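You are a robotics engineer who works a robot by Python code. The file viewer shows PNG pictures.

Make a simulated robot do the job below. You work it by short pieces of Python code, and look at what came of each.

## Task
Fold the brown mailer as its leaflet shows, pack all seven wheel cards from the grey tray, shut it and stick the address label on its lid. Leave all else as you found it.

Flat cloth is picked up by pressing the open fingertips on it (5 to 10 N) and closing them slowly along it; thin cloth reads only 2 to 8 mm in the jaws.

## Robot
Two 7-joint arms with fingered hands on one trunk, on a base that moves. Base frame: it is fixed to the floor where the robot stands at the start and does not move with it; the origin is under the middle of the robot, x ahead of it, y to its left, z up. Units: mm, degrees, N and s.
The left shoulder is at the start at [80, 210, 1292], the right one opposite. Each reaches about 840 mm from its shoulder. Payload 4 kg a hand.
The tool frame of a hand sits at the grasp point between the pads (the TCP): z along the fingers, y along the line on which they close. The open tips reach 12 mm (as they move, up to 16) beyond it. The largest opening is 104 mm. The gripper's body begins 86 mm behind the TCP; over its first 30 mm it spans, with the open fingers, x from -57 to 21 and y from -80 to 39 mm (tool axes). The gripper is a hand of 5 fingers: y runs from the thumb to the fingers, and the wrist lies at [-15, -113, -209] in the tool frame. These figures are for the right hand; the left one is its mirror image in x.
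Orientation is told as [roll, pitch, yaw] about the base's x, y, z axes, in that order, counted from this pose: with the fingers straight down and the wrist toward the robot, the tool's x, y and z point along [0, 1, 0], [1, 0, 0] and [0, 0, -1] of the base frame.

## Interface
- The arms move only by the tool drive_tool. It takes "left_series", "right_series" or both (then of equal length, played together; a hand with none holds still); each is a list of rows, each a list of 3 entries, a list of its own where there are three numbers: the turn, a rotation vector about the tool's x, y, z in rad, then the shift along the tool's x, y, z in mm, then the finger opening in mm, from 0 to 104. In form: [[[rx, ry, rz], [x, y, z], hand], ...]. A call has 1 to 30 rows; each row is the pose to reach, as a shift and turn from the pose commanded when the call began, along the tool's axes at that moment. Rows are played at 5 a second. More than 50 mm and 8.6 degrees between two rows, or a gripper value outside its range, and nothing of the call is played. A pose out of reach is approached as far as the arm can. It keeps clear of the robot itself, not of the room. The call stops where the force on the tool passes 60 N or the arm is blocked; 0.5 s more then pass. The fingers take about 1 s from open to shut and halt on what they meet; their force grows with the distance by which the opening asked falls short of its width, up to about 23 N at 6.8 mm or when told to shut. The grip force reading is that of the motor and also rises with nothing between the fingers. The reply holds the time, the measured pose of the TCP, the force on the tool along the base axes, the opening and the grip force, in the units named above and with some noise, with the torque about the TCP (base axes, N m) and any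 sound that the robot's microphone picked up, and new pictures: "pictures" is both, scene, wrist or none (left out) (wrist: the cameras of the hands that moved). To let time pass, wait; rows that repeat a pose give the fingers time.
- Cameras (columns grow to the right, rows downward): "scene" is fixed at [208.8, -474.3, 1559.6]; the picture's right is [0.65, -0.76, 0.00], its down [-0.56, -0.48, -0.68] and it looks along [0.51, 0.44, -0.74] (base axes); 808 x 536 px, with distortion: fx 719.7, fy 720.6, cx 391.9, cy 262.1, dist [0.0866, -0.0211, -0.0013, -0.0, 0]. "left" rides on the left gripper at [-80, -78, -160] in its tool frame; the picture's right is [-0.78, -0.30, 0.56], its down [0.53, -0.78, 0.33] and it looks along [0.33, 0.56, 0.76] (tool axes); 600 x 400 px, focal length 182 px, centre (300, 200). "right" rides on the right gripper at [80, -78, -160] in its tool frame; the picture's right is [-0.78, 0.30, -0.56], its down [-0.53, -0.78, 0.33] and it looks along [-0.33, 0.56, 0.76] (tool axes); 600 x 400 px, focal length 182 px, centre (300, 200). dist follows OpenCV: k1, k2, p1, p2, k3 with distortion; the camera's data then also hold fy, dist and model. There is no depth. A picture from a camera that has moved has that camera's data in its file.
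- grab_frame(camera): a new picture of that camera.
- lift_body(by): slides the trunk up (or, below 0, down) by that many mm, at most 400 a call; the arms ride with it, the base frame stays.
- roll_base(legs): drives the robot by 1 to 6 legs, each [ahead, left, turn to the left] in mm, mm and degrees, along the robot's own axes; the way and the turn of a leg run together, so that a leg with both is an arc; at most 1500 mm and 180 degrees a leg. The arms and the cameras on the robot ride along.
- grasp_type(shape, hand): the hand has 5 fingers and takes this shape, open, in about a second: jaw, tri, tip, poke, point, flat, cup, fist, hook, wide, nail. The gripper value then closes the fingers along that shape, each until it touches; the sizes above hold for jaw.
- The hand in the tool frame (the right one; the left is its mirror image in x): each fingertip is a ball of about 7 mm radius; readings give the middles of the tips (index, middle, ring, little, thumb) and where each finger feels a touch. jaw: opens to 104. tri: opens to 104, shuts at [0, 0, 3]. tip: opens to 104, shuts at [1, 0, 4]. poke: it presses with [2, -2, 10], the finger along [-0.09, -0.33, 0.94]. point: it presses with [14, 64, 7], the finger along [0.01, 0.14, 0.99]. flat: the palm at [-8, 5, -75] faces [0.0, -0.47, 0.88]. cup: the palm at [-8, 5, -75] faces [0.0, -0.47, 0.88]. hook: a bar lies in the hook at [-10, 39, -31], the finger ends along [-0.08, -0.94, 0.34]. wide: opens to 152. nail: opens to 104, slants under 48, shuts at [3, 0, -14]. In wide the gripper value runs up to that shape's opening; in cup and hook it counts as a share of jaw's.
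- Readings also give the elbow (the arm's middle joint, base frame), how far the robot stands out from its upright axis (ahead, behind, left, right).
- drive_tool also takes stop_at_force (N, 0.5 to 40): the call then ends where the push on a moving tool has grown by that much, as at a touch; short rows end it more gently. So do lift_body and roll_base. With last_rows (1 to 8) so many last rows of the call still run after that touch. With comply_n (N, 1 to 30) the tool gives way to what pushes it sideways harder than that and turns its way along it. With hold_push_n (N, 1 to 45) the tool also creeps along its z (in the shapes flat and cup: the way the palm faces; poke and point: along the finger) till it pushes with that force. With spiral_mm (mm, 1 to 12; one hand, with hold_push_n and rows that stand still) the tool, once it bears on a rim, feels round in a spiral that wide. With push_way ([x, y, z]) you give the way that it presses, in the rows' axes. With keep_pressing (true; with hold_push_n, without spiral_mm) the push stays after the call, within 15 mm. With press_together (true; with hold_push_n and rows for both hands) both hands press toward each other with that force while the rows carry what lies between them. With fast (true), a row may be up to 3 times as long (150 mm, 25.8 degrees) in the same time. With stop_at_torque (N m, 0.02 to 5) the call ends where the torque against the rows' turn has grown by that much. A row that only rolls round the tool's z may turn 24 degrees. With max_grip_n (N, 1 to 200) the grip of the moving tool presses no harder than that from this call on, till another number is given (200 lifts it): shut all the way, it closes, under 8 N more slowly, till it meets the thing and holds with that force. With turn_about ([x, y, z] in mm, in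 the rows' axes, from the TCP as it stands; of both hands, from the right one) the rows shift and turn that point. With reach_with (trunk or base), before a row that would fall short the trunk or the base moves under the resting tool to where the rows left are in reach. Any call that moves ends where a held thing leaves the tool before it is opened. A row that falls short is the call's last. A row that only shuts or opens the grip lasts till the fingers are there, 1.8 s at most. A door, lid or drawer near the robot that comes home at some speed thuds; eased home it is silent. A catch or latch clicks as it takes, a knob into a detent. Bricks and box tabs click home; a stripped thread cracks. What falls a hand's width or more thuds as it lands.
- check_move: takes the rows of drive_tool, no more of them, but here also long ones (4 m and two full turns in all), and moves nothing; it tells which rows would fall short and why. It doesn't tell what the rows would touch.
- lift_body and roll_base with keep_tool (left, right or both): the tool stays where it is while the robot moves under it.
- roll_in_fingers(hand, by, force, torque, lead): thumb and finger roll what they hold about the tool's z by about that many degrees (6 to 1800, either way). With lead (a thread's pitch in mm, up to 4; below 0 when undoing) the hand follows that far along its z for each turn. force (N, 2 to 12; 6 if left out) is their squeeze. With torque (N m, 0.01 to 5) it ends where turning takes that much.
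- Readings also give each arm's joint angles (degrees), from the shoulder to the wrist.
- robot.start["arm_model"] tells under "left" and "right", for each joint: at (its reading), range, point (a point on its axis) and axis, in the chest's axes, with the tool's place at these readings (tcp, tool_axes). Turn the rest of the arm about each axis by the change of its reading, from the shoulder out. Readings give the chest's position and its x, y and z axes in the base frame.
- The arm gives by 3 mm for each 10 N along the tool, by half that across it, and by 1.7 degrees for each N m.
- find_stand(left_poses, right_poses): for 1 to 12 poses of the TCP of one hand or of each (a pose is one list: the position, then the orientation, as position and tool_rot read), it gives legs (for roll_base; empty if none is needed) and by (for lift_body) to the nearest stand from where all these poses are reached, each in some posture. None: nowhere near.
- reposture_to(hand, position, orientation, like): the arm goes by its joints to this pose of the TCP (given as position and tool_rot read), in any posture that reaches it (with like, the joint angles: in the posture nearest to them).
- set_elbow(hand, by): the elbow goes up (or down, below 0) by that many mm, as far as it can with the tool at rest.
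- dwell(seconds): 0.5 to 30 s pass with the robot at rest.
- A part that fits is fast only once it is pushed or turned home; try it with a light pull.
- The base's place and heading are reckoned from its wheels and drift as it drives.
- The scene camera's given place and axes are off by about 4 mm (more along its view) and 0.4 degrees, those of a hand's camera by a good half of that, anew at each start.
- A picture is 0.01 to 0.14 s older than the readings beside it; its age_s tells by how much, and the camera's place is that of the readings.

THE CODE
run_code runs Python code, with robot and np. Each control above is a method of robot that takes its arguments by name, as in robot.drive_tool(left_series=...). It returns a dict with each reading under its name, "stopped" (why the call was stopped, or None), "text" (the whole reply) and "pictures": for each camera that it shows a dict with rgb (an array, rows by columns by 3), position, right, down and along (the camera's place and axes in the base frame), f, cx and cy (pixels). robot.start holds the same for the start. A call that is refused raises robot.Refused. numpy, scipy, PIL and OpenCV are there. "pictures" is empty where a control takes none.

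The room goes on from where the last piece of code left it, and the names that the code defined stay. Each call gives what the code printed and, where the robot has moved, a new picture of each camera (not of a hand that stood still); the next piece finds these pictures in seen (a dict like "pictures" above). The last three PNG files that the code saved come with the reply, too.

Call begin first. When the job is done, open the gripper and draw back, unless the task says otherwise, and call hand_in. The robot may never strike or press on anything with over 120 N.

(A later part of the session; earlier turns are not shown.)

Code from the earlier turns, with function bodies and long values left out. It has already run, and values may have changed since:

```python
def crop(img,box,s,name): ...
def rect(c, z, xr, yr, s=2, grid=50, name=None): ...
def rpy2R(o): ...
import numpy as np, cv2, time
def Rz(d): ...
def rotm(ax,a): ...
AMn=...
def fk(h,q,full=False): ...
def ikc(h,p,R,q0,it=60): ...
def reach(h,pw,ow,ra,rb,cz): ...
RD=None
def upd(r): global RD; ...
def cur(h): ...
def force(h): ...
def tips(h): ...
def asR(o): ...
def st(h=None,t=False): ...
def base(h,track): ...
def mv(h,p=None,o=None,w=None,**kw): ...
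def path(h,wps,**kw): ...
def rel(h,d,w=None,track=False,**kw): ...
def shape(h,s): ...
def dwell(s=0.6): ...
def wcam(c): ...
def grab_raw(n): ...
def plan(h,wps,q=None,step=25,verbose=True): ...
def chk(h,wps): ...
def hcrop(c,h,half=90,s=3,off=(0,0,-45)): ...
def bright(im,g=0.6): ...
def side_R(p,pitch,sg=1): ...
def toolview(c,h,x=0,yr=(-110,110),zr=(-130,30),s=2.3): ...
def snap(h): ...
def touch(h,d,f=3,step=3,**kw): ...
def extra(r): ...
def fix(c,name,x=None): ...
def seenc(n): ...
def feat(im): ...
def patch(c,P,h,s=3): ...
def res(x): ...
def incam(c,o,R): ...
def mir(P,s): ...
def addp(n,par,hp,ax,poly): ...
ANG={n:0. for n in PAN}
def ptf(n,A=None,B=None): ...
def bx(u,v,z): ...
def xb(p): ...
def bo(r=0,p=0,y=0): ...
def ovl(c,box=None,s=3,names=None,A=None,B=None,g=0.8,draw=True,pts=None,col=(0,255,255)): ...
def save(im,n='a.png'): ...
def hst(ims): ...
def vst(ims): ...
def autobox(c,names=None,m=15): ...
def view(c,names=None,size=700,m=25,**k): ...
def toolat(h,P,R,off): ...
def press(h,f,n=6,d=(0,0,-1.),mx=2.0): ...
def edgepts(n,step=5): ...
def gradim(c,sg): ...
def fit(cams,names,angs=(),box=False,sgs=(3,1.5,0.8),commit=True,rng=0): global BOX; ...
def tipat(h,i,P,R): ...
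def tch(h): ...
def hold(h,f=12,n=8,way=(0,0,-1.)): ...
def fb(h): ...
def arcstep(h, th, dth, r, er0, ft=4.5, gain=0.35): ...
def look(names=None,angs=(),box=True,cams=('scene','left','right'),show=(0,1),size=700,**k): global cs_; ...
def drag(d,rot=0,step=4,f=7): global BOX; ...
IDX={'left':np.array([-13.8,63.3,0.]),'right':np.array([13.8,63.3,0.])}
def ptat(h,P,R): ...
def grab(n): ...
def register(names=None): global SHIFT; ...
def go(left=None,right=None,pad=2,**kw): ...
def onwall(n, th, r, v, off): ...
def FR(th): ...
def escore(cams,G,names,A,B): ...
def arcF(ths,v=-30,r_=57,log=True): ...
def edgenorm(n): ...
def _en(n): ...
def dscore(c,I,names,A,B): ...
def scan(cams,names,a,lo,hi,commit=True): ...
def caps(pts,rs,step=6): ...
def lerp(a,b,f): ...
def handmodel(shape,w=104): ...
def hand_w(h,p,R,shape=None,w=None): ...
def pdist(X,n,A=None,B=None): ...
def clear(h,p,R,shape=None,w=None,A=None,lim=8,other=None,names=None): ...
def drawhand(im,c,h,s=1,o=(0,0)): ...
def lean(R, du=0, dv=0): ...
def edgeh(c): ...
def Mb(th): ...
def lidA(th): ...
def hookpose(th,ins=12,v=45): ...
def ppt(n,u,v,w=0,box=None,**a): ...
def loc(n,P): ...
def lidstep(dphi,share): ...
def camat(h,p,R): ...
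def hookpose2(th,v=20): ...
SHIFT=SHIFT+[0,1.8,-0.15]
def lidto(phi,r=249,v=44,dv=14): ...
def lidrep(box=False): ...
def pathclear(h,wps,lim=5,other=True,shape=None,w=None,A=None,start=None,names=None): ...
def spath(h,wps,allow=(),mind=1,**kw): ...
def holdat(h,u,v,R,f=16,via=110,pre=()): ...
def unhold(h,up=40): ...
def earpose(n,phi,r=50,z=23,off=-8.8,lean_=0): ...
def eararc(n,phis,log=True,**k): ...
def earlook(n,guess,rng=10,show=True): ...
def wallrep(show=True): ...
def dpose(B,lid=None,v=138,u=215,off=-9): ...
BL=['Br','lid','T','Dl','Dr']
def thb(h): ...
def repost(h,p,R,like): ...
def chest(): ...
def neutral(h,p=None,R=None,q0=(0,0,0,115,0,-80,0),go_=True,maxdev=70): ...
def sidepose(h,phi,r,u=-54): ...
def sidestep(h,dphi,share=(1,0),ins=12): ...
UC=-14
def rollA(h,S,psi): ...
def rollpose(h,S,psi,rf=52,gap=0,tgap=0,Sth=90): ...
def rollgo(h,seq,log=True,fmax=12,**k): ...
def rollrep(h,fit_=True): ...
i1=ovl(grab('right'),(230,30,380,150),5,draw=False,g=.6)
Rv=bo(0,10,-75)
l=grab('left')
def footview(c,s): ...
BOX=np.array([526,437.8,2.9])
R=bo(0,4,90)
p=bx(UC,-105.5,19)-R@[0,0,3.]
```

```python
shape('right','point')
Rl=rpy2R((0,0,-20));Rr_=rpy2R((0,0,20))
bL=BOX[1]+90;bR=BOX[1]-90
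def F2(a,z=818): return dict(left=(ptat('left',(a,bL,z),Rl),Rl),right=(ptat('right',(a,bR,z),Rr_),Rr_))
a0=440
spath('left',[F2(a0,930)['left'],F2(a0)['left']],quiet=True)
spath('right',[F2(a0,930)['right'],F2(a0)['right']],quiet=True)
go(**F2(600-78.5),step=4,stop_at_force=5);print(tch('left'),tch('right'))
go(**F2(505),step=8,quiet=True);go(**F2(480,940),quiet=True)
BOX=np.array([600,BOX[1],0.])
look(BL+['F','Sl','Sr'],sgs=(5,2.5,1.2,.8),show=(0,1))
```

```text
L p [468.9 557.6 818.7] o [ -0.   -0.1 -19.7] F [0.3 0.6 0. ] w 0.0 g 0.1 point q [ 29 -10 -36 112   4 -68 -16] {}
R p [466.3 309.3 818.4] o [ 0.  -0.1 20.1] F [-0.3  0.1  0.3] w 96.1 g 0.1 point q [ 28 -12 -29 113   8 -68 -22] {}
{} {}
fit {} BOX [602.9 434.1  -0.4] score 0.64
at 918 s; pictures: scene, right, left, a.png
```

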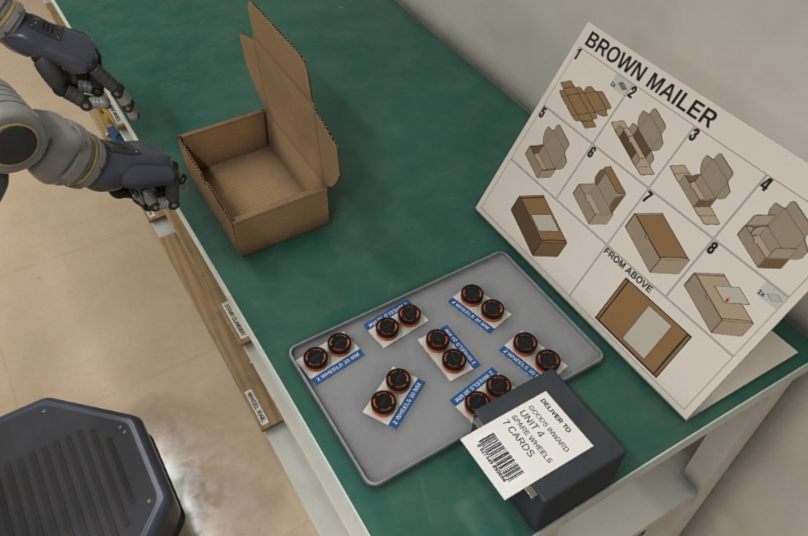

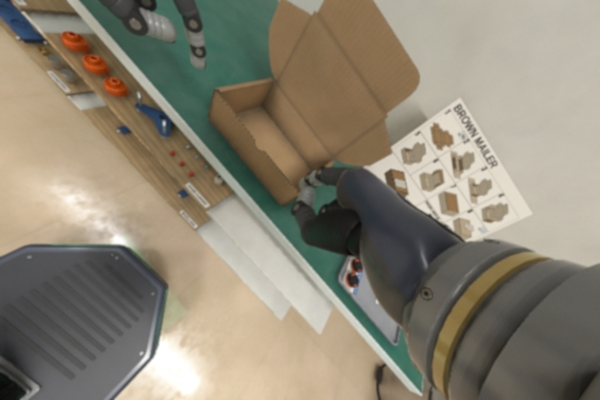

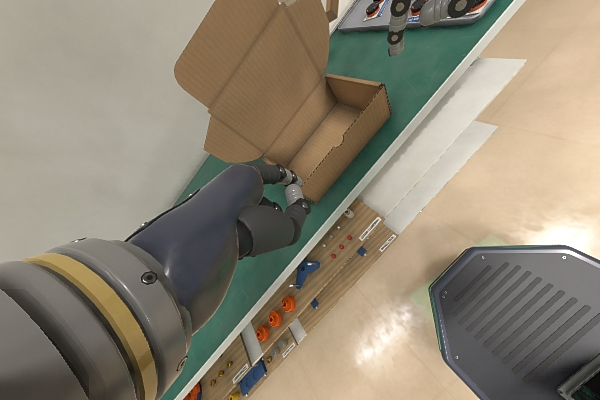

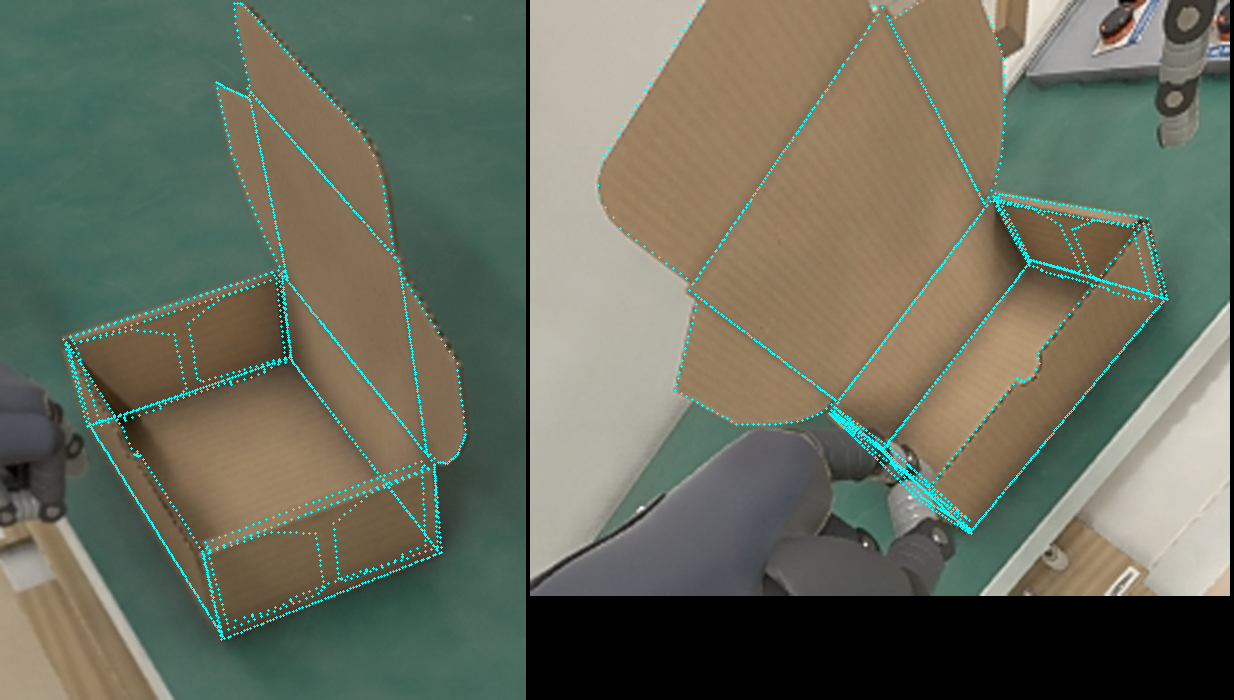

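```python
st()
print(chest())
c=grab('scene')
print(c.keys())
save(c['rgb'],'s.png') if False else None
import os
print(os.getcwd(), os.listdir('.'))
```

```text
L p [422.3 560.2 939.4] o [ -0.1  -0.1 -20.1] F [0.2 0.4 0.3] w 0.0 g 0.2 point q [ 26  -2 -39 134   3 -95  -6] {}
R p [425.9 310.5 942.8] o [-0.2 -0.2 19.7] F [-0.6 -1.  -0.3] w 96.1 g 0.1 point q [ 25  -2 -32 135   7 -97 -10] {}
(array([  68.7,  444.4, 1230.8]), array([[ 1., -0.,  0.],
       [ 0.,  1.,  0.],
       [-0.,  0.,  1.]]))
dict_keys(['position', 'right', 'down', 'along', 'f', 'cx', 'cy', 'fy', 'dist', 'model', 'age_s', 'rgb'])
/workdir/runs/start0 ['now.json', '.link', 'lib3.py', '.new', 'a.png', 'lib4.py', '.mark', 'lib8.py', '.shown', 'lib6.py', 'lib2.py', 'printed.txt', 'lib5.py', 'lib7.py', 'pics', 'lib1.py', 'b.png']
at 918 s; pictures: none, as the robot has not moved
```

```python
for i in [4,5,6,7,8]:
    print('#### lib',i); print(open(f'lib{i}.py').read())
save(c['rgb'],'a.png')
```

```text
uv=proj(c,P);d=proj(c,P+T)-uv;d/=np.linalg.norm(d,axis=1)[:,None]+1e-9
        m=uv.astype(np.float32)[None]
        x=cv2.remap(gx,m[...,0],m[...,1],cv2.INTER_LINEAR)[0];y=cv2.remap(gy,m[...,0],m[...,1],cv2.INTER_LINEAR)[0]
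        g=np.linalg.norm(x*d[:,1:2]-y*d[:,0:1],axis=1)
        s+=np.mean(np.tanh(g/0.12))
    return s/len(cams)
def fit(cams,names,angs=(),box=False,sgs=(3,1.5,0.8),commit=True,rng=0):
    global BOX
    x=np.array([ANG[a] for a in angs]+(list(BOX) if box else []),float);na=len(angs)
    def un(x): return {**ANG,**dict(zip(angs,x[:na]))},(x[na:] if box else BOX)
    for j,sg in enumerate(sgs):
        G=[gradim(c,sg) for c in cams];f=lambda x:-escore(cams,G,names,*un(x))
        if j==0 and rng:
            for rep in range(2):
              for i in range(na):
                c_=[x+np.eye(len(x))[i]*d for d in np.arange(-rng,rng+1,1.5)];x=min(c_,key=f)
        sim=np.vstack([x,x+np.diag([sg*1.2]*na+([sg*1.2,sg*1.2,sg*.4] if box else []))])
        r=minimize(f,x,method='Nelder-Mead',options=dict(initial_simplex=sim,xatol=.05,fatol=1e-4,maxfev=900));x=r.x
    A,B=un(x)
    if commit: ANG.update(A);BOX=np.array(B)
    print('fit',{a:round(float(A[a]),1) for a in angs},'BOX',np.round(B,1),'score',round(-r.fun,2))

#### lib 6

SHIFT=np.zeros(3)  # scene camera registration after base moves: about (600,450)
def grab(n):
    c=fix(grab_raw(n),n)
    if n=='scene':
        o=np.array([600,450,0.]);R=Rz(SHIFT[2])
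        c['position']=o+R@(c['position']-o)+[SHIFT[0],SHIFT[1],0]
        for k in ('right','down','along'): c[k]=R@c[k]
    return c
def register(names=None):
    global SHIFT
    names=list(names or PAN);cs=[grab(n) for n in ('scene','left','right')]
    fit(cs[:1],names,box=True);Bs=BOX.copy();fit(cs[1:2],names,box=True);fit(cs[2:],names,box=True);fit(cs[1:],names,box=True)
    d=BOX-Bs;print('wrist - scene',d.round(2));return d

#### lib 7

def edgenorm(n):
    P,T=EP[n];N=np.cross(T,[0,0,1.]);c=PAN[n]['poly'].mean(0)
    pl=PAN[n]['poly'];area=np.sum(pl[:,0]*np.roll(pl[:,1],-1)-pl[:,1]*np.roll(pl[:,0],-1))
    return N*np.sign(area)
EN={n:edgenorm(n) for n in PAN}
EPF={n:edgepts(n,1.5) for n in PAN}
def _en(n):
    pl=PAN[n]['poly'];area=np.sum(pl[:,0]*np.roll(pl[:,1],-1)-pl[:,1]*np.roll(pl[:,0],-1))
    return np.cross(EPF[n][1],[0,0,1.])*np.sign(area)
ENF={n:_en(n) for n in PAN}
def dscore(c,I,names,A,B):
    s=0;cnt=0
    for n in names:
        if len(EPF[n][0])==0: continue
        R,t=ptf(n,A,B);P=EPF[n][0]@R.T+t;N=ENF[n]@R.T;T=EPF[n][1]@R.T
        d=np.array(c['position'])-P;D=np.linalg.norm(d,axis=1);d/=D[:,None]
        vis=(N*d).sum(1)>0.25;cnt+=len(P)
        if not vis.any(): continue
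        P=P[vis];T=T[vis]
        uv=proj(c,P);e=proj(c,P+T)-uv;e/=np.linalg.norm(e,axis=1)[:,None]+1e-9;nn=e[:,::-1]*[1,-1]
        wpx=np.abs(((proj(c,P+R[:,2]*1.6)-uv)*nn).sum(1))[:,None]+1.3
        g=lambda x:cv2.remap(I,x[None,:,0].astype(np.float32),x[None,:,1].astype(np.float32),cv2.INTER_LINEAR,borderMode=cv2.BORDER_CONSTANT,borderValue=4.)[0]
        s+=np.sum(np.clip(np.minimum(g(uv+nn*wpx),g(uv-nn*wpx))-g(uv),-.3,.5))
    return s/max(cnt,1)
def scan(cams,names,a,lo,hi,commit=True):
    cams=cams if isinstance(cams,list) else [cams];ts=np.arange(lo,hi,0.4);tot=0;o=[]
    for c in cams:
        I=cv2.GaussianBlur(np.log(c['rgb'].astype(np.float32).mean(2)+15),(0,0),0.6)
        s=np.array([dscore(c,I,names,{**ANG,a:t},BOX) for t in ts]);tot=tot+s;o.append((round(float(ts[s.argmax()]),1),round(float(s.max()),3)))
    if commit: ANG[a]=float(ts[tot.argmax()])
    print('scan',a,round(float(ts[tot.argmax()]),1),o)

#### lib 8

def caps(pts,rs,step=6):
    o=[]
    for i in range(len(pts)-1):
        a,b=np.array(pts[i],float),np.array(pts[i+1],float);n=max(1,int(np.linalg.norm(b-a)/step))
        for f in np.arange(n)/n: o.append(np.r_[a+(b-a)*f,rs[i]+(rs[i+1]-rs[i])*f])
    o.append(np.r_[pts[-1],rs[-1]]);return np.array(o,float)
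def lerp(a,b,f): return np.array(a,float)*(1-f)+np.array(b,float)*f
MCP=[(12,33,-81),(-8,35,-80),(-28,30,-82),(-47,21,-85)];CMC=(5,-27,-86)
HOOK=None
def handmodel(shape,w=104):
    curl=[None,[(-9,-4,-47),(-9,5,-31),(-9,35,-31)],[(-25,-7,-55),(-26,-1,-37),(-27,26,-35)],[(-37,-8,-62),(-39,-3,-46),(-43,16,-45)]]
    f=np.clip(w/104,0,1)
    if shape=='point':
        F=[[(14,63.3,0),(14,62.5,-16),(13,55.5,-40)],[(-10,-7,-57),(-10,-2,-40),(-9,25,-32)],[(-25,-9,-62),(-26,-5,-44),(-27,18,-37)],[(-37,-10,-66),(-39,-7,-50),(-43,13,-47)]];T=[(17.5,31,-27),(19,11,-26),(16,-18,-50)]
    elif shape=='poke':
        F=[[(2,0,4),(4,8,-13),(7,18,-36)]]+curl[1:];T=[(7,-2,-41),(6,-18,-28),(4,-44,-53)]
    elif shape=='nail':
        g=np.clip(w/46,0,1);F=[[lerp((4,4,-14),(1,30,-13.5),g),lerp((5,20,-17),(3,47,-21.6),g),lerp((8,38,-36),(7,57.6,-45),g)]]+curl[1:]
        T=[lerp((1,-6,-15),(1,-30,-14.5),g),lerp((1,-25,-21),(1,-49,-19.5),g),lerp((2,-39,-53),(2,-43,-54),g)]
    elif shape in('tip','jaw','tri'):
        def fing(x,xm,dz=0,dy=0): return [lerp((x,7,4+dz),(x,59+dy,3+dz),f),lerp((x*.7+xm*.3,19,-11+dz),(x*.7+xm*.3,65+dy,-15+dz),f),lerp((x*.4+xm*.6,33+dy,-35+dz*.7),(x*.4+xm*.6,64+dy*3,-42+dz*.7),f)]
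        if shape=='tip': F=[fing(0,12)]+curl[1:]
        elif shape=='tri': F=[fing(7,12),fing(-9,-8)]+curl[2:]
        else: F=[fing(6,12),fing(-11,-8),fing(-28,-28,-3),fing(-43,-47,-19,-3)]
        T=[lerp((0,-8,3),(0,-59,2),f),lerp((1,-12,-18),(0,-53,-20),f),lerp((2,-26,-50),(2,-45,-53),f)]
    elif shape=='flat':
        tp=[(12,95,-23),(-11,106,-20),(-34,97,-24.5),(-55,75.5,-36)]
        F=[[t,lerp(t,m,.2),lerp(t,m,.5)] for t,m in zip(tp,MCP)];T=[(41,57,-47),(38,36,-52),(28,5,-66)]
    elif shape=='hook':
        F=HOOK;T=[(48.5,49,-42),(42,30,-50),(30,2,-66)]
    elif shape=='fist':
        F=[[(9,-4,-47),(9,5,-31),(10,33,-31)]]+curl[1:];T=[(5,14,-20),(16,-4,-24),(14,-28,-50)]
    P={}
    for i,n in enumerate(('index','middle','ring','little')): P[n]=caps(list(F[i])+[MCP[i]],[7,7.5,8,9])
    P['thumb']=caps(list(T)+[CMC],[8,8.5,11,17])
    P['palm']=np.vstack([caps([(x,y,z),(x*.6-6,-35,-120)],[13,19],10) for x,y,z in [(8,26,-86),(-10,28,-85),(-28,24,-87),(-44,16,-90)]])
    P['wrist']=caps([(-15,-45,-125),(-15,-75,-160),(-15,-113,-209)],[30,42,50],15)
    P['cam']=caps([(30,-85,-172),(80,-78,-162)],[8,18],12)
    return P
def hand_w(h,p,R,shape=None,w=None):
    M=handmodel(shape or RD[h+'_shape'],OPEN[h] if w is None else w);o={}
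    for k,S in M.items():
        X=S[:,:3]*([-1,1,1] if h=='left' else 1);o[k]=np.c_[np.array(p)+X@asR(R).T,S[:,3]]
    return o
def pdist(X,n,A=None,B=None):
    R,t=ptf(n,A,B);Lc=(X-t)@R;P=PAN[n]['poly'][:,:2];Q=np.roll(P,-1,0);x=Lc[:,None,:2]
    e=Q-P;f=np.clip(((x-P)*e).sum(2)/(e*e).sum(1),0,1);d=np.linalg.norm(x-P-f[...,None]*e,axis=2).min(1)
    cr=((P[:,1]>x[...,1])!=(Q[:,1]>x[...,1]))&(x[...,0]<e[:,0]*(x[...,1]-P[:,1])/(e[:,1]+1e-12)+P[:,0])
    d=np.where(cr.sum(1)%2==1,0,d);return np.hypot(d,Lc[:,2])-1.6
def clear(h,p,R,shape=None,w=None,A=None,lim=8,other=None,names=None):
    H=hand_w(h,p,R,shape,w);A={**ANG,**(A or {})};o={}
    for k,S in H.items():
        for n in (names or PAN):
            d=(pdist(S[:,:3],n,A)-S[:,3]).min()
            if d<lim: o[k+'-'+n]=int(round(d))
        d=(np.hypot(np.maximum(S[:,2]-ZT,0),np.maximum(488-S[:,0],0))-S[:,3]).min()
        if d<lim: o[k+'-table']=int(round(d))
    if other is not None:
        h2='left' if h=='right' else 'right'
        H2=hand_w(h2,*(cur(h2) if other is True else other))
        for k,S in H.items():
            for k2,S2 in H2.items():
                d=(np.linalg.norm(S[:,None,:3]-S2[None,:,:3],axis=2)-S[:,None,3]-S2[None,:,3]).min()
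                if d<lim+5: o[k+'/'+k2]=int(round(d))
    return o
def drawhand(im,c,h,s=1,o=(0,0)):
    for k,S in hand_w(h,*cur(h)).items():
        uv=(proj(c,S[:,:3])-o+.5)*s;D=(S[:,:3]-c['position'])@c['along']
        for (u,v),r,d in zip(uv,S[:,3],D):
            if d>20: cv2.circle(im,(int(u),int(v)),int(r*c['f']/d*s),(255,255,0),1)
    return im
at 918 s; pictures: a.png
```

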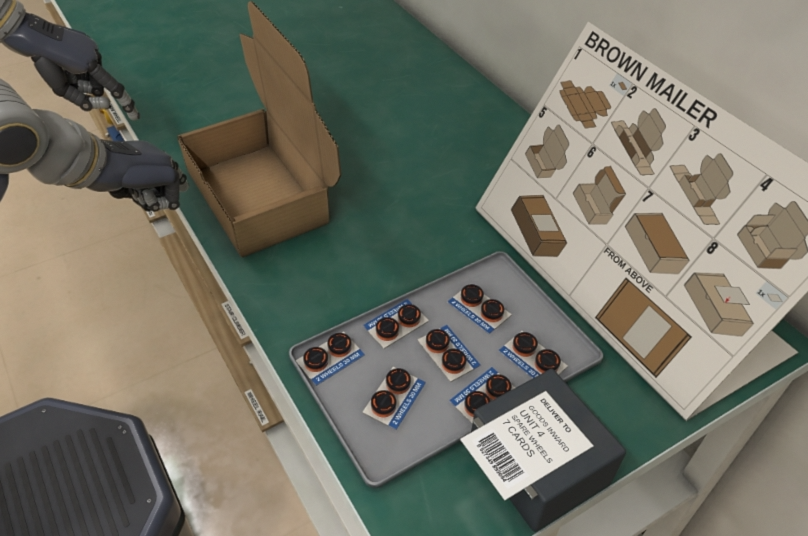

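```python
print(SHIFT, c['position'])
im=rect(c,815,(480,900),(-260,220),2,50,'a.png')
crop(c['rgb'],(470,10,808,430),3.5,'b.png')
crop(c['rgb'],(280,240,640,536),3.5,'c.png')
```

```text
[-0.1 -1.9 -0.1] [ 346.6 -386.2 1560.3]
at 918 s; pictures: a.png, b.png, c.png
```

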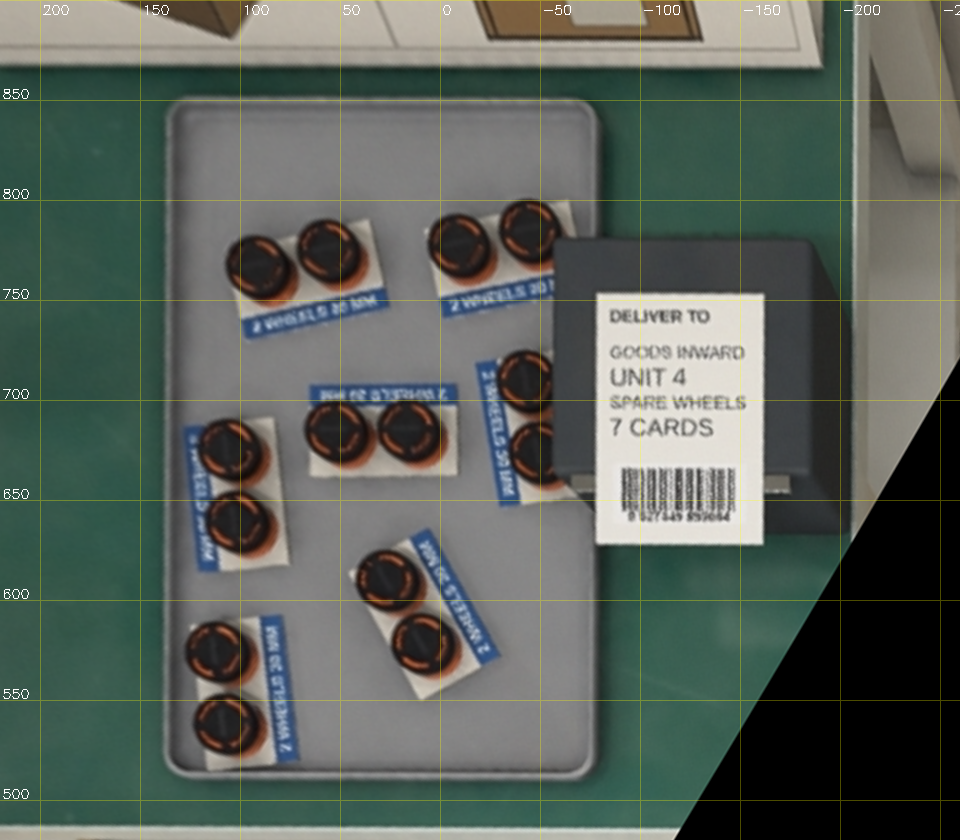

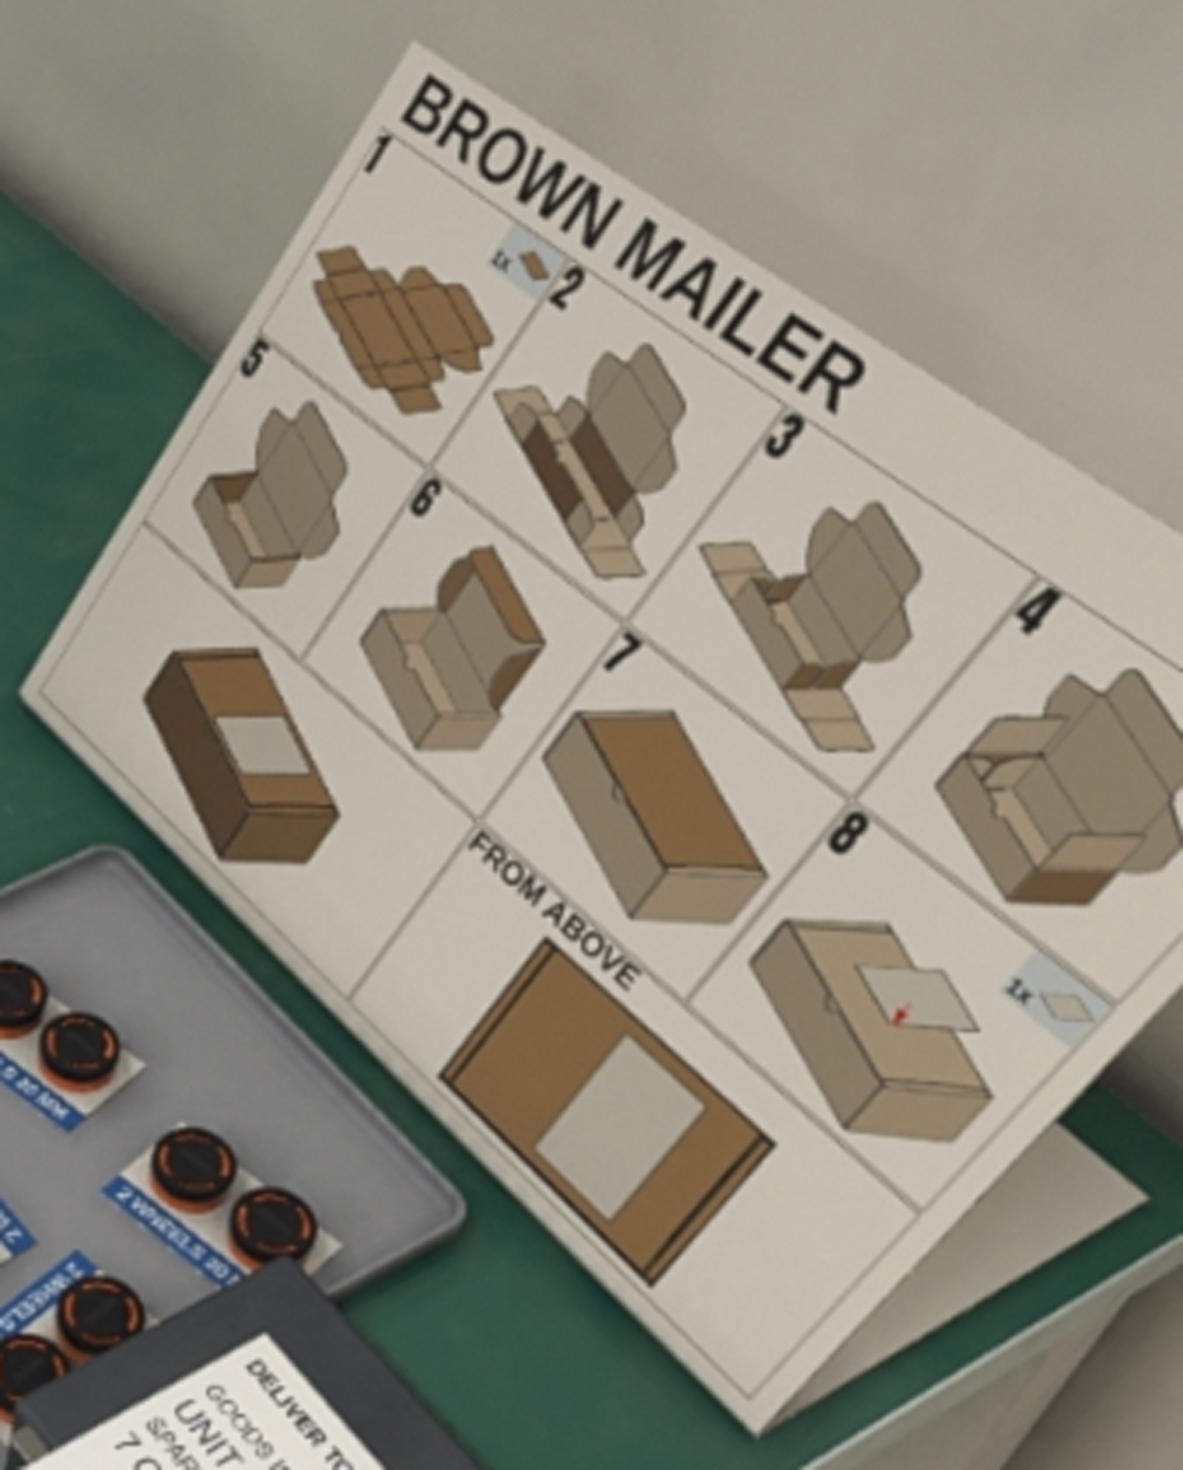

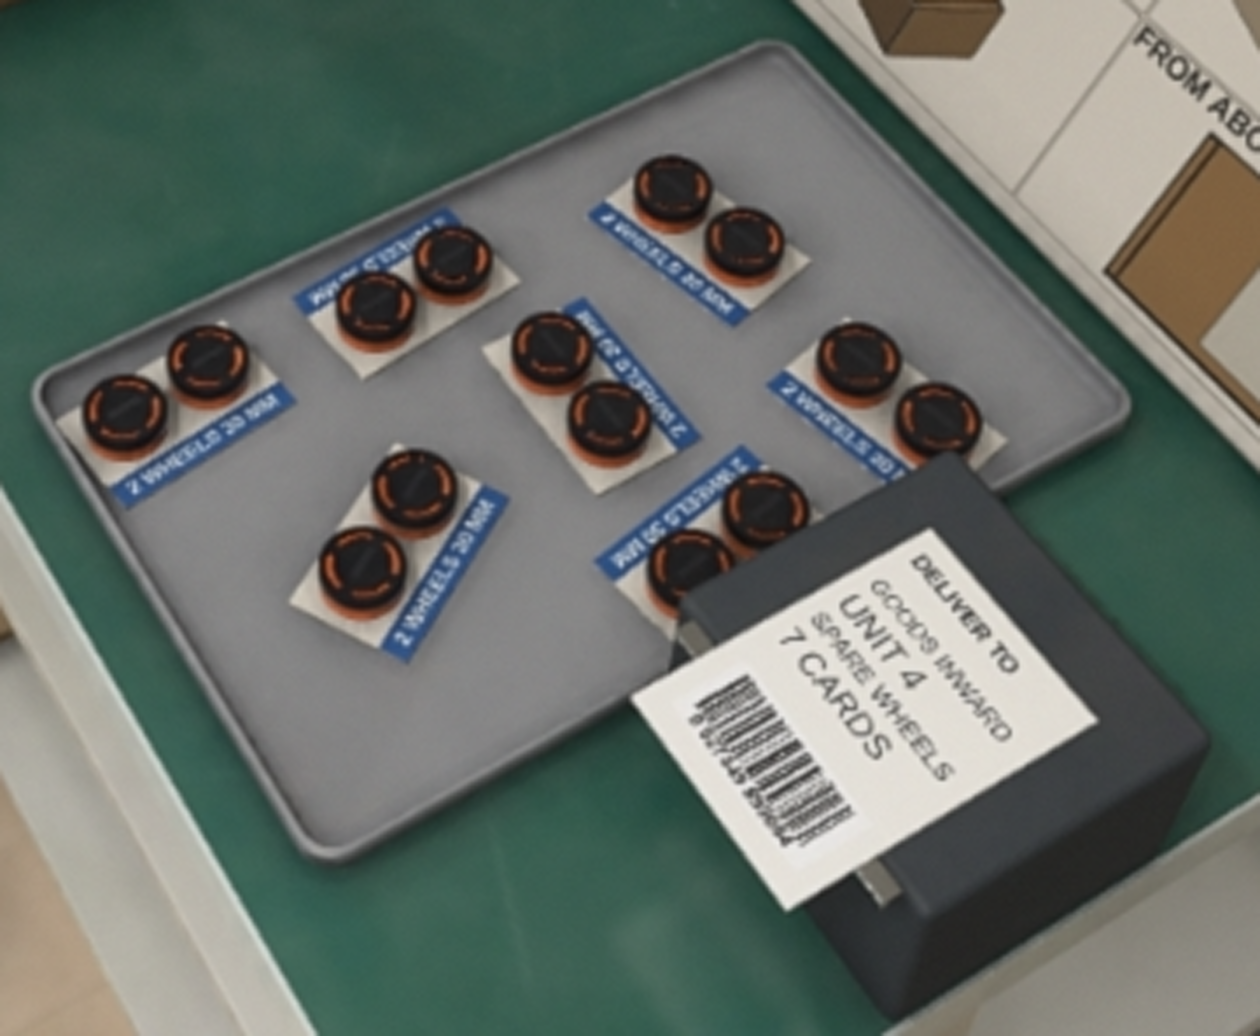

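```python
print({k:round(v,1) for k,v in ANG.items()},BOX)
print(AMn['right']['rg'].tolist())
for (u,v) in [(0,0),(0,10),(0,20),(10,20),(10,30),(20,20),(20,35)]:
    for o in [(0,14,-55),(0,14,-70),(0,20,-55),(0,14,-90)]:
        R=bo(*o);print(u,v,o,clear('left',ptat('left',bx(u,v,10.3),R),R,'point',lim=6))
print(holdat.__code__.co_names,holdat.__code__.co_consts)
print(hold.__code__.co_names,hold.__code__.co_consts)
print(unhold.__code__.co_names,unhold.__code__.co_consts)
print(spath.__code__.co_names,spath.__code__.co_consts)
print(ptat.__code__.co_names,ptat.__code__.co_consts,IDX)
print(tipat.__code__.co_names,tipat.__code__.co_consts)
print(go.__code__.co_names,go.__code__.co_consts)
```

```text
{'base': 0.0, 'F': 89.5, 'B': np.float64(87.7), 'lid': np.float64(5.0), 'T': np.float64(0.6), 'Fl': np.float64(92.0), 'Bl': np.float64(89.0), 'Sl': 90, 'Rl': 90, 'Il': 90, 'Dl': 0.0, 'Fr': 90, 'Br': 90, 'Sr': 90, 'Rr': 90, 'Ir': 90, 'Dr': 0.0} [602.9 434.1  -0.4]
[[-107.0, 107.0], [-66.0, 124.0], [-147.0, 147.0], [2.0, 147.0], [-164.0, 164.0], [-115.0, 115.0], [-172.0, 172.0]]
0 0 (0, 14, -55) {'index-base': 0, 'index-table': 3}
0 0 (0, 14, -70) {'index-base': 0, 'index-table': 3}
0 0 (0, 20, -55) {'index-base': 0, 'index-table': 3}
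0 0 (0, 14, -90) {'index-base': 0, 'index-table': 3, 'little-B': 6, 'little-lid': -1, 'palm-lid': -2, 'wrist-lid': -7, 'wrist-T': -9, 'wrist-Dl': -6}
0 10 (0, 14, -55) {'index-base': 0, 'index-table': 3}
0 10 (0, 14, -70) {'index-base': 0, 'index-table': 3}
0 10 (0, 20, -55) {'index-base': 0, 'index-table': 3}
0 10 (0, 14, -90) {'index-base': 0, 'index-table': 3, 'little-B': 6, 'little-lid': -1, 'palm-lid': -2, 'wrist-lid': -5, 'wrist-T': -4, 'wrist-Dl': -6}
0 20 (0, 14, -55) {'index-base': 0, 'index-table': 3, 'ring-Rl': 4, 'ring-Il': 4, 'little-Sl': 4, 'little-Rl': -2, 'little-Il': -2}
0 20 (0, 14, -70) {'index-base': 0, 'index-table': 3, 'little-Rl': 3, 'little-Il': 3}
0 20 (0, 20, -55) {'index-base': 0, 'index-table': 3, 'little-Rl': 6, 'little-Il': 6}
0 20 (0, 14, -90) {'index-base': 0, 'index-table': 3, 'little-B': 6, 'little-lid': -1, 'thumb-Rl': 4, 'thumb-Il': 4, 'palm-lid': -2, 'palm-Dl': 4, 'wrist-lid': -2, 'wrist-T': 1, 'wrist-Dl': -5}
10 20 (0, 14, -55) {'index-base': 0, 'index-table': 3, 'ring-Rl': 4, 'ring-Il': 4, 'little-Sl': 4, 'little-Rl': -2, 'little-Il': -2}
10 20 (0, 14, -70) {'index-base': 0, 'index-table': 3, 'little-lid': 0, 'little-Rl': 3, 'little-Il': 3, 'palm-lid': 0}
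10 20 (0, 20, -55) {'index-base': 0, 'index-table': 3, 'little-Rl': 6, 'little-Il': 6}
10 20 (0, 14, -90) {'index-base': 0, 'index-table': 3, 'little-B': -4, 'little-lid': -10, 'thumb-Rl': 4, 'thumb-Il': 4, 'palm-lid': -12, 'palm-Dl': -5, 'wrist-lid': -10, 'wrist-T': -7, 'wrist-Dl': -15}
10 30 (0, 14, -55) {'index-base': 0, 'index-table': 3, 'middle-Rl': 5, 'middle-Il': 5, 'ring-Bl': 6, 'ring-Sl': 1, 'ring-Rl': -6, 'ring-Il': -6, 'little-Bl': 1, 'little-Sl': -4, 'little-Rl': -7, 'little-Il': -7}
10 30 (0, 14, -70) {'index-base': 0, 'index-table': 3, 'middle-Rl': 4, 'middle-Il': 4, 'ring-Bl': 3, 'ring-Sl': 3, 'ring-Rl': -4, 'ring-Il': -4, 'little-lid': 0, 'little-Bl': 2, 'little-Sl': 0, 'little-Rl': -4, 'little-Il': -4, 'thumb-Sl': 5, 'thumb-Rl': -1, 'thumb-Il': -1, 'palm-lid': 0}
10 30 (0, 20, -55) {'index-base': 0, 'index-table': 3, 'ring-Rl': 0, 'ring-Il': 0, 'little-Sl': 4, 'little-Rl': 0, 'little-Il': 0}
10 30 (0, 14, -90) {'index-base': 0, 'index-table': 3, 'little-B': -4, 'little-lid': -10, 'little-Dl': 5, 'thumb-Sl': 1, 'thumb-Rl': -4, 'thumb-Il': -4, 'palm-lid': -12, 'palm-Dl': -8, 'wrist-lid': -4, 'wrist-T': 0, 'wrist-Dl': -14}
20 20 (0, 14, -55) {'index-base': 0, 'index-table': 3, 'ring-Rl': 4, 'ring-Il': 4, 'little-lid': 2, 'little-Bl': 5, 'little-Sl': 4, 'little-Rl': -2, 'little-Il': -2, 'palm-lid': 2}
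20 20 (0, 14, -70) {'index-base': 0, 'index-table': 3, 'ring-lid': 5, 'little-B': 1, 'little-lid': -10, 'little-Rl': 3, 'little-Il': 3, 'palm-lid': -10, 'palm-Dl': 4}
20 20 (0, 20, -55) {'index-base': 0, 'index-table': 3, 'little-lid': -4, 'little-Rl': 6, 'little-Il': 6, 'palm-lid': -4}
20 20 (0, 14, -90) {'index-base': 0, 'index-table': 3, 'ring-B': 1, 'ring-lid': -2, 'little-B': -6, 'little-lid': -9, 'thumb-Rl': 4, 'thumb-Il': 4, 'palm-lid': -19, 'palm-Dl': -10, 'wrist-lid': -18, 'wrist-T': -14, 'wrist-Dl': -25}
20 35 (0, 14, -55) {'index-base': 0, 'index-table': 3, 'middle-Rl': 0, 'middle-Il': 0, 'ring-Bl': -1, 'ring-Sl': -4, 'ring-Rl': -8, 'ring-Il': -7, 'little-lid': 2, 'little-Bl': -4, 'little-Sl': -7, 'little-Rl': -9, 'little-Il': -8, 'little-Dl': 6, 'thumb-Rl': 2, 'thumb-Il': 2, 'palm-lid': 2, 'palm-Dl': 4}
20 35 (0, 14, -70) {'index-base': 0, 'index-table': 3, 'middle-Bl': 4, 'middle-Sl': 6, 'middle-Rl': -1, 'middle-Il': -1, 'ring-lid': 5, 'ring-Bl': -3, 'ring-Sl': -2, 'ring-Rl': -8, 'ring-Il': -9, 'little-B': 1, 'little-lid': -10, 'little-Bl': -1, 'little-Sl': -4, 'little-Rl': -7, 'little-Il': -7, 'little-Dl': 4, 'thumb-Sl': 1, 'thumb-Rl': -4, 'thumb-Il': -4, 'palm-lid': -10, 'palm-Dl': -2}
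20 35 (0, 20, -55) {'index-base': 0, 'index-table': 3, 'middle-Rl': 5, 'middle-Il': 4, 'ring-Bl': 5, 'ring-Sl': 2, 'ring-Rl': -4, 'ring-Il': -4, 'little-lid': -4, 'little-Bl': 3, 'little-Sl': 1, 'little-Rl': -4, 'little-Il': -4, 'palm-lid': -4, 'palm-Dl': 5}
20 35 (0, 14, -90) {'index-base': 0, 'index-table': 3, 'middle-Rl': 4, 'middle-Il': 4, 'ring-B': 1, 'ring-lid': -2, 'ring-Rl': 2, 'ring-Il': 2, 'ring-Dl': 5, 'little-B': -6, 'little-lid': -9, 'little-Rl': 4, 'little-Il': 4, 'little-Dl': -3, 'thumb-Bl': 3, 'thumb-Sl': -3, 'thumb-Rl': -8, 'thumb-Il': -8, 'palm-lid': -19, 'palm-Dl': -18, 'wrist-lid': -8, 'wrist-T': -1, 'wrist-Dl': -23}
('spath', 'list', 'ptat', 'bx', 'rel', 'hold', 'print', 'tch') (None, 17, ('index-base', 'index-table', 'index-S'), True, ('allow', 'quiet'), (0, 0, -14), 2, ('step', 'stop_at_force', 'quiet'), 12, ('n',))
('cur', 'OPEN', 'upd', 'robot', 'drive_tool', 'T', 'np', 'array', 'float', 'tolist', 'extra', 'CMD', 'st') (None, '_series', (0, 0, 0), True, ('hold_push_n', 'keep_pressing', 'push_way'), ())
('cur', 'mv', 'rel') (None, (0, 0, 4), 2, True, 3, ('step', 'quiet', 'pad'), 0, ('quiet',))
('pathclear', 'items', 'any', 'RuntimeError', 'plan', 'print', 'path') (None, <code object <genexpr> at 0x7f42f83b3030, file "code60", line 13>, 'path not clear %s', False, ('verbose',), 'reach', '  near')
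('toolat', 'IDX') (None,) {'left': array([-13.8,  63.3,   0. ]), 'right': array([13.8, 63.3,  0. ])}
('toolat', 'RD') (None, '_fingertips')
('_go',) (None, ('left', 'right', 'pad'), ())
at 918 s; pictures: none, as the robot has not moved
```

```python
FC=np.array([-11,78.2,-28.4])
def tuckpose(th,lid,beta,v=-35,off=0,yaw=0):
    E=ppt('T',336.5,v,0,T=th,lid=lid)
    R=bo(0,-41.3-beta,yaw)
    n=Rz(BOX[2])@np.array([np.sin(np.radians(beta)),0,-np.cos(np.radians(beta))])
    return toolat('right',E-n*(off+1.0),R,FC),R
def psi(th,lid): return lid+ANG['B']-90+np.degrees(np.arctan2(63.5*np.sin(np.radians(th)),135.3+63.5*np.cos(np.radians(th))))
RA=bo(0,14,-55);PA=ptat('left',bx(0,0,10.3),RA)
seq=[(0.6,5,0,20),(0.6,5,0,0),(3,13,4,0),(6,21,12,0),(15,19,17,0),(30,15,20,0),(50,10,22,0),(70,7,24,0),(90,5,25,0),(110,5,25,0)]
W=[]
for th,l,b,off in seq:
    p,R=tuckpose(th,l,b,off=off);W.append((p,R))
    print(th,l,b,'psi',round(psi(th,l)),xb(p),clear('right',p,R,'flat',A={'T':th,'lid':l},other=(PA,RA,'point',0)),clear('left',PA,RA,'point',A={'T':th,'lid':l},lim=6))
plan('right',W)
```

```text
0.6 5 0 psi 3 [ 22.2 -24.  216.4] {} {'index-base': 0, 'index-table': 3}
0.6 5 0 psi 3 [ 22.2 -24.  196.4] {'index-T': -1, 'middle-T': 3, 'ring-T': 1, 'little-T': 2} {'index-base': 0, 'index-table': 3}
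3 13 4 psi 12 [ -2.8 -24.  189.9] {'index-T': -1, 'middle-T': 3, 'ring-T': 1, 'little-T': 2} {'index-base': 0, 'index-table': 3}
6 21 12 psi 21 [-21.8 -24.  177. ] {'index-T': -1, 'middle-T': 3, 'ring-T': 1, 'little-T': 2} {'index-base': 0, 'index-table': 3, 'wrist-T': 4}
15 19 17 psi 21 [-17.2 -24.  173. ] {'index-T': -1, 'middle-T': 3, 'ring-T': 1, 'little-T': 2} {'index-base': 0, 'index-table': 3, 'wrist-T': 2}
30 15 20 psi 22 [-13.5 -24.  167.2] {'index-T': -1, 'middle-T': 3, 'ring-T': 1, 'little-T': 2} {'index-base': 0, 'index-table': 3, 'wrist-T': 1}
50 10 22 psi 23 [ -9.7 -24.  156.2] {'index-T': -1, 'middle-T': 3, 'ring-T': 1, 'little-T': 2} {'index-base': 0, 'index-table': 3, 'wrist-T': 1}
70 7 24 psi 26 [ -7.4 -24.  139.5] {'index-T': -1, 'middle-T': 3, 'ring-T': 1, 'little-T': 2} {'index-base': 0, 'index-table': 3, 'wrist-T': -2}
90 5 25 psi 28 [ -3.4 -24.  119.9] {'index-T': -1, 'middle-T': 3, 'ring-T': 1, 'little-T': 2} {'index-base': 0, 'index-table': 3, 'wrist-T': -4}
110 5 25 psi 30 [  1.4 -24.   98.4] {'index-T': -1, 'middle-T': 3, 'ring-T': 1, 'little-T': 2} {'index-base': 0, 'index-table': 3, 'wrist-T': -2}
  plan [ 625.  410. 1016.] q [  5.  17. -44. 106. -40. -59.  46.] err 0.1 0.1 elbow [222. 215. 940.] wrist [ 402.  396. 1099.]
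  plan [625. 410. 996.] q [  6.  15. -44. 104. -43. -55.  49.] err 0.0 0.0 elbow [208. 215. 937.] wrist [ 402.  397. 1079.]
  plan [600. 410. 990.] q [  7.   6. -46. 107. -54. -49.  54.] err 0.1 0.1 elbow [164. 219. 931.] wrist [ 371.  397. 1057.]
  plan [581. 410. 977.] q [  9.  -4. -45. 104. -79. -38.  72.] err 0.1 0.1 elbow [111. 226. 933.] wrist [ 345.  397. 1011.]
  plan [586. 410. 973.] q [  9.  -5. -44. 100. -94. -36.  86.] err 0.1 0.1 elbow [106. 227. 933.] wrist [348. 397. 987.]
  plan [589. 410. 967.] q [   8.   -5.  -43.   97. -104.  -36.   97.] err 0.1 0.1 elbow [106. 227. 933.] wrist [351. 397. 968.]
  plan [593. 410. 956.] q [   8.   -4.  -42.   93. -111.  -37.  105.] err 0.2 0.2 elbow [108. 227. 933.] wrist [355. 397. 949.]
  plan [595. 410. 939.] q [   7.   -4.  -41.   88. -120.  -39.  115.] err 0.2 0.2 elbow [111. 226. 933.] wrist [358. 397. 924.]
  plan [599. 410. 920.] q [   6.   -3.  -41.   82. -124.  -42.  121.] err 0.1 0.1 elbow [117. 225. 932.] wrist [362. 397. 900.]
  plan [604. 410. 898.] q [   6.   -1.  -41.   77. -126.  -45.  126.] err 0.1 0.1 elbow [127. 224. 931.] wrist [367. 397. 879.]
at 918 s; pictures: none, as the robot has not moved
```

```python
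def mincl(d,skip=()):
    v=[x for k,x in d.items() if not any(k.startswith(s) for s in skip)]
    return min(v) if v else 99
res=[]
S2=[(6,21,12),(50,10,22),(90,5,25),(110,5,25)]
for (u,v) in [(0,0),(-10,0),(-10,15),(0,15),(-20,15),(0,-15),(15,0)]:
    for o in [(r,p,y) for r in (0,-10,10) for p in (0,7,14) for y in (-40,-55,-70)]:
        R=bo(*o);P=ptat('left',bx(u,v,10.3),R)
        m=mincl(clear('left',P,R,'point',lim=15,names=['F','Il','Rl','lid']),('index-base','index-table'))
        if m<5: continue
        for th,l,b in S2:
            m=min(m,mincl(clear('left',P,R,'point',A={'T':th,'lid':l},lim=15,names=['T','lid','Dl'],other=(*tuckpose(th,l,b,-45),'flat',104)),('index-base','index-table')))
        res.append((m,u,v,o))
res.sort(key=lambda x:-x[0]);print(res[:20])
```

```text
[(99, 0, -15, (10, 0, -70)), (12, -10, 0, (10, 7, -70)), (12, 0, -15, (-10, 0, -55)), (12, 15, 0, (10, 7, -55)), (11, 0, 0, (10, 7, -70)), (11, 0, 15, (10, 14, -55)), (11, 0, -15, (0, 7, -55)), (11, 15, 0, (0, 7, -40)), (10, 0, 0, (0, 7, -55)), (10, 0, 0, (10, 14, -55)), (10, -10, 15, (10, 14, -70)), (10, 15, 0, (10, 0, -55)), (9, 0, 0, (10, 0, -70)), (8, 0, 0, (-10, 14, -40)), (8, -10, 0, (10, 0, -70)), (8, 0, -15, (0, 0, -55)), (8, 0, -15, (0, 0, -70)), (7, 0, 0, (0, 14, -40)), (7, 15, 0, (0, 0, -40)), (6, 0, 0, (10, 7, -55))]
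at 918 s; pictures: none, as the robot has not moved
```

```python
shape('right','flat')
p,R=tuckpose(0.6,5,0,v=-45,off=25)
spath('right',[(p+[-150,-40,10],R,104),(p,R,104)],quiet=True)
RA=bo(10,5,-70)
holdat('left',0,-3,RA,16,via=110)
st()
look(['lid','T','Dl','Dr'],('lid','T'),False,show=(0,2))
```

```text
near {'cam/cam': 8}
  >> stopped in row 6 (left hand): the force on the tool changed by as much as was asked; the commanded pose now li
L p [597.5 495.9 812.7] o [ 10.2   2.6 -70.1] F [ 0.2  0.8 16. ] w 0.0 g 0.0 point q [ 17  30 -42  75  40 -68 -53] {'touch': [[-18.2, 70.4, 2.7], None, None, None, None]}
{0: [2.1, -10.1, 3.6]}
L p [597.5 495.9 812.7] o [ 10.2   2.6 -70.1] F [ 0.2  0.8 16. ] w 0.0 g 0.0 point q [ 17  30 -42  75  40 -68 -53] {'touch': [[-18.2, 70.4, 2.7], None, None, None, None]}
R p [ 623.   400.3 1021.2] o [ -0.  -41.2   0. ] F [0.8 0.3 0.2] w 96.1 g 0.0 flat q [ 23  24 -65 108 -35 -64  52] {}
fit {'lid': 4.1, 'T': -0.8} BOX [602.9 434.1  -0.4] score 0.43
at 930 s; pictures: scene, right, left, a.png
```

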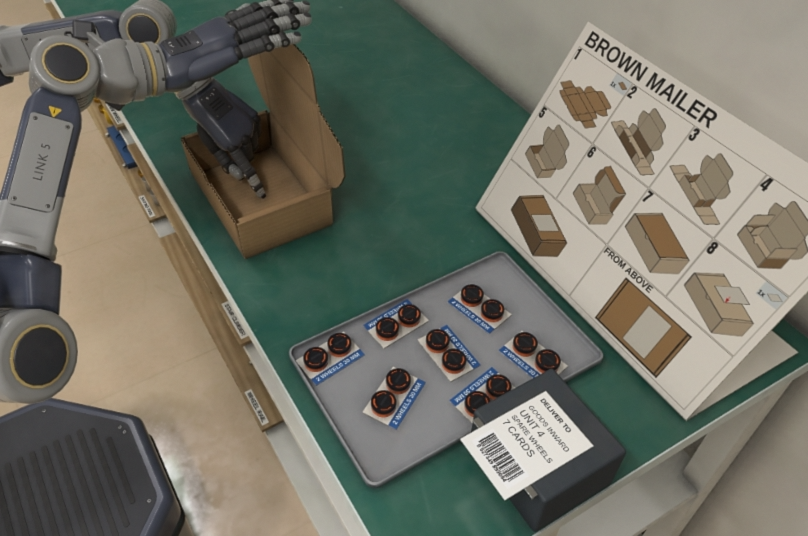

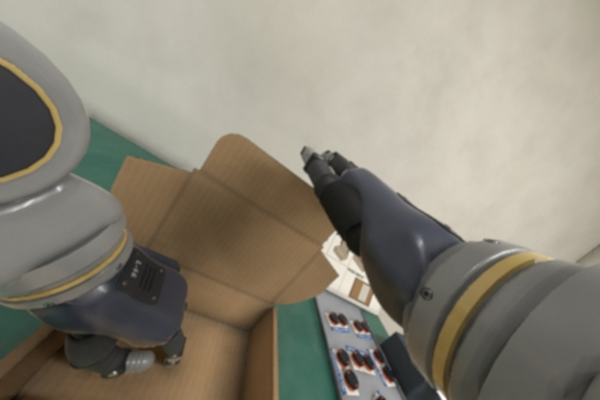

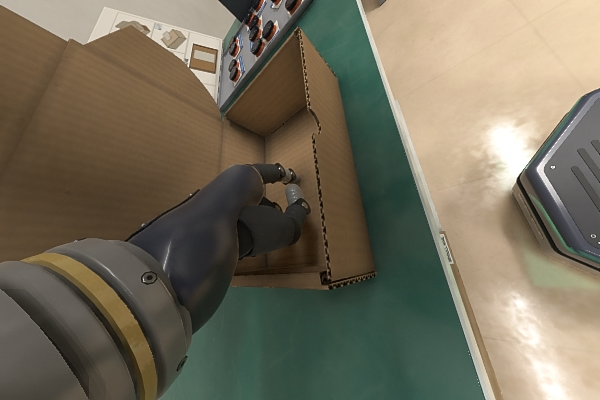

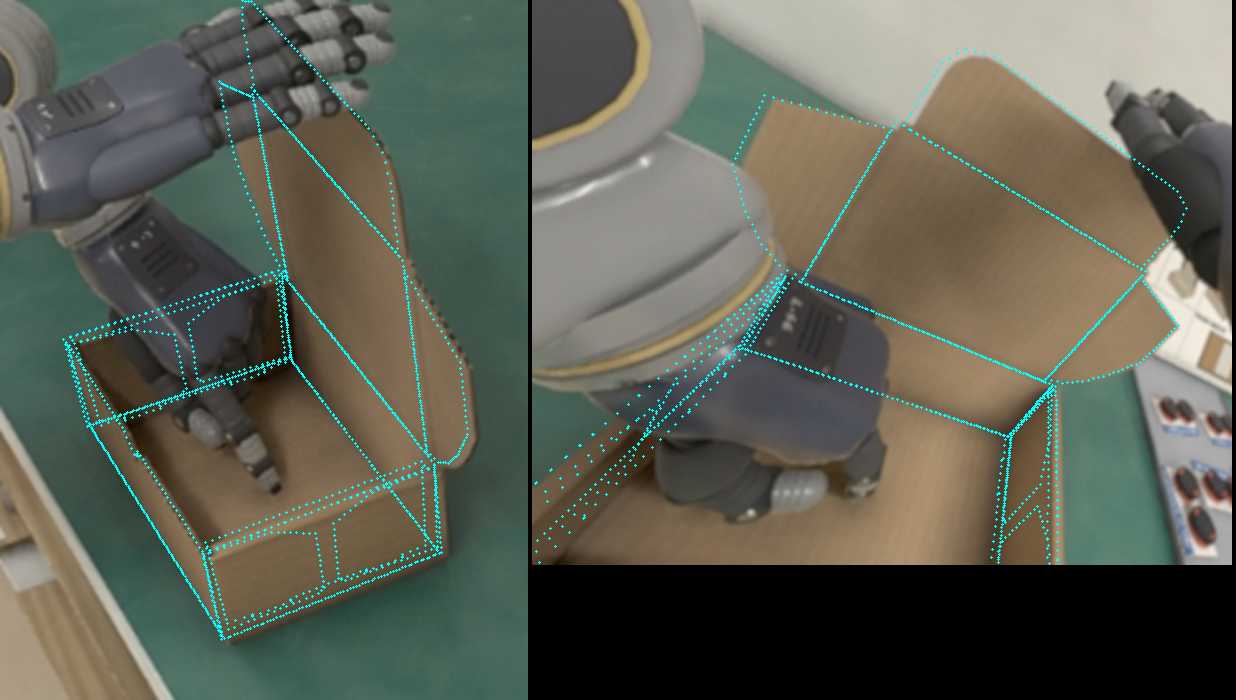

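```python
look(['lid','T','Dl','Dr','F','Sr','Br'],('lid','T'),True,show=(0,1))
print(np.array(RD['right_fingertips']))
p,R=tuckpose(ANG['T'],ANG['lid'],0,v=-45,off=8)
mv('right',p,R,quiet=True)
mv('right',p+[0,0,-20],R,step=2,stop_at_force=2,track=True)
print(xb(cur('right')[0])-xb(tuckpose(ANG['T'],ANG['lid'],0,v=-45)[0]),tch('right'))
```

```text
fit {'lid': 4.1, 'T': 0.4} BOX [604.8 429.7  -0.2] score 0.55
[[ 12.2  96.1 -25.2]
 [-11.3 105.6 -19.8]
 [-32.6  97.8 -23.6]
 [-55.2  75.4 -35.9]
 [ 40.1  56.4 -46.8]]
  >> stopped in row 11 (right hand): the force on the tool changed by as much as was asked; the commanded pose now 
R p [632.1 394.5 988.9] o [  0.1 -41.3   0. ] F [-0.6  0.1  2.2] w 96.1 g 0.0 flat q [ 26  19 -66 104 -40 -56  54] {'touch': [[12.6, 80.3, -31.2], None, [-31.9, 80.0, -31.9], None, None]}
[ 1.9 -1.1 -7.7] {0: [67.1, -22.4, 265.4], 2: [66.6, -66.9, 265.6]}
at 934 s; pictures: scene, right, a.png
```

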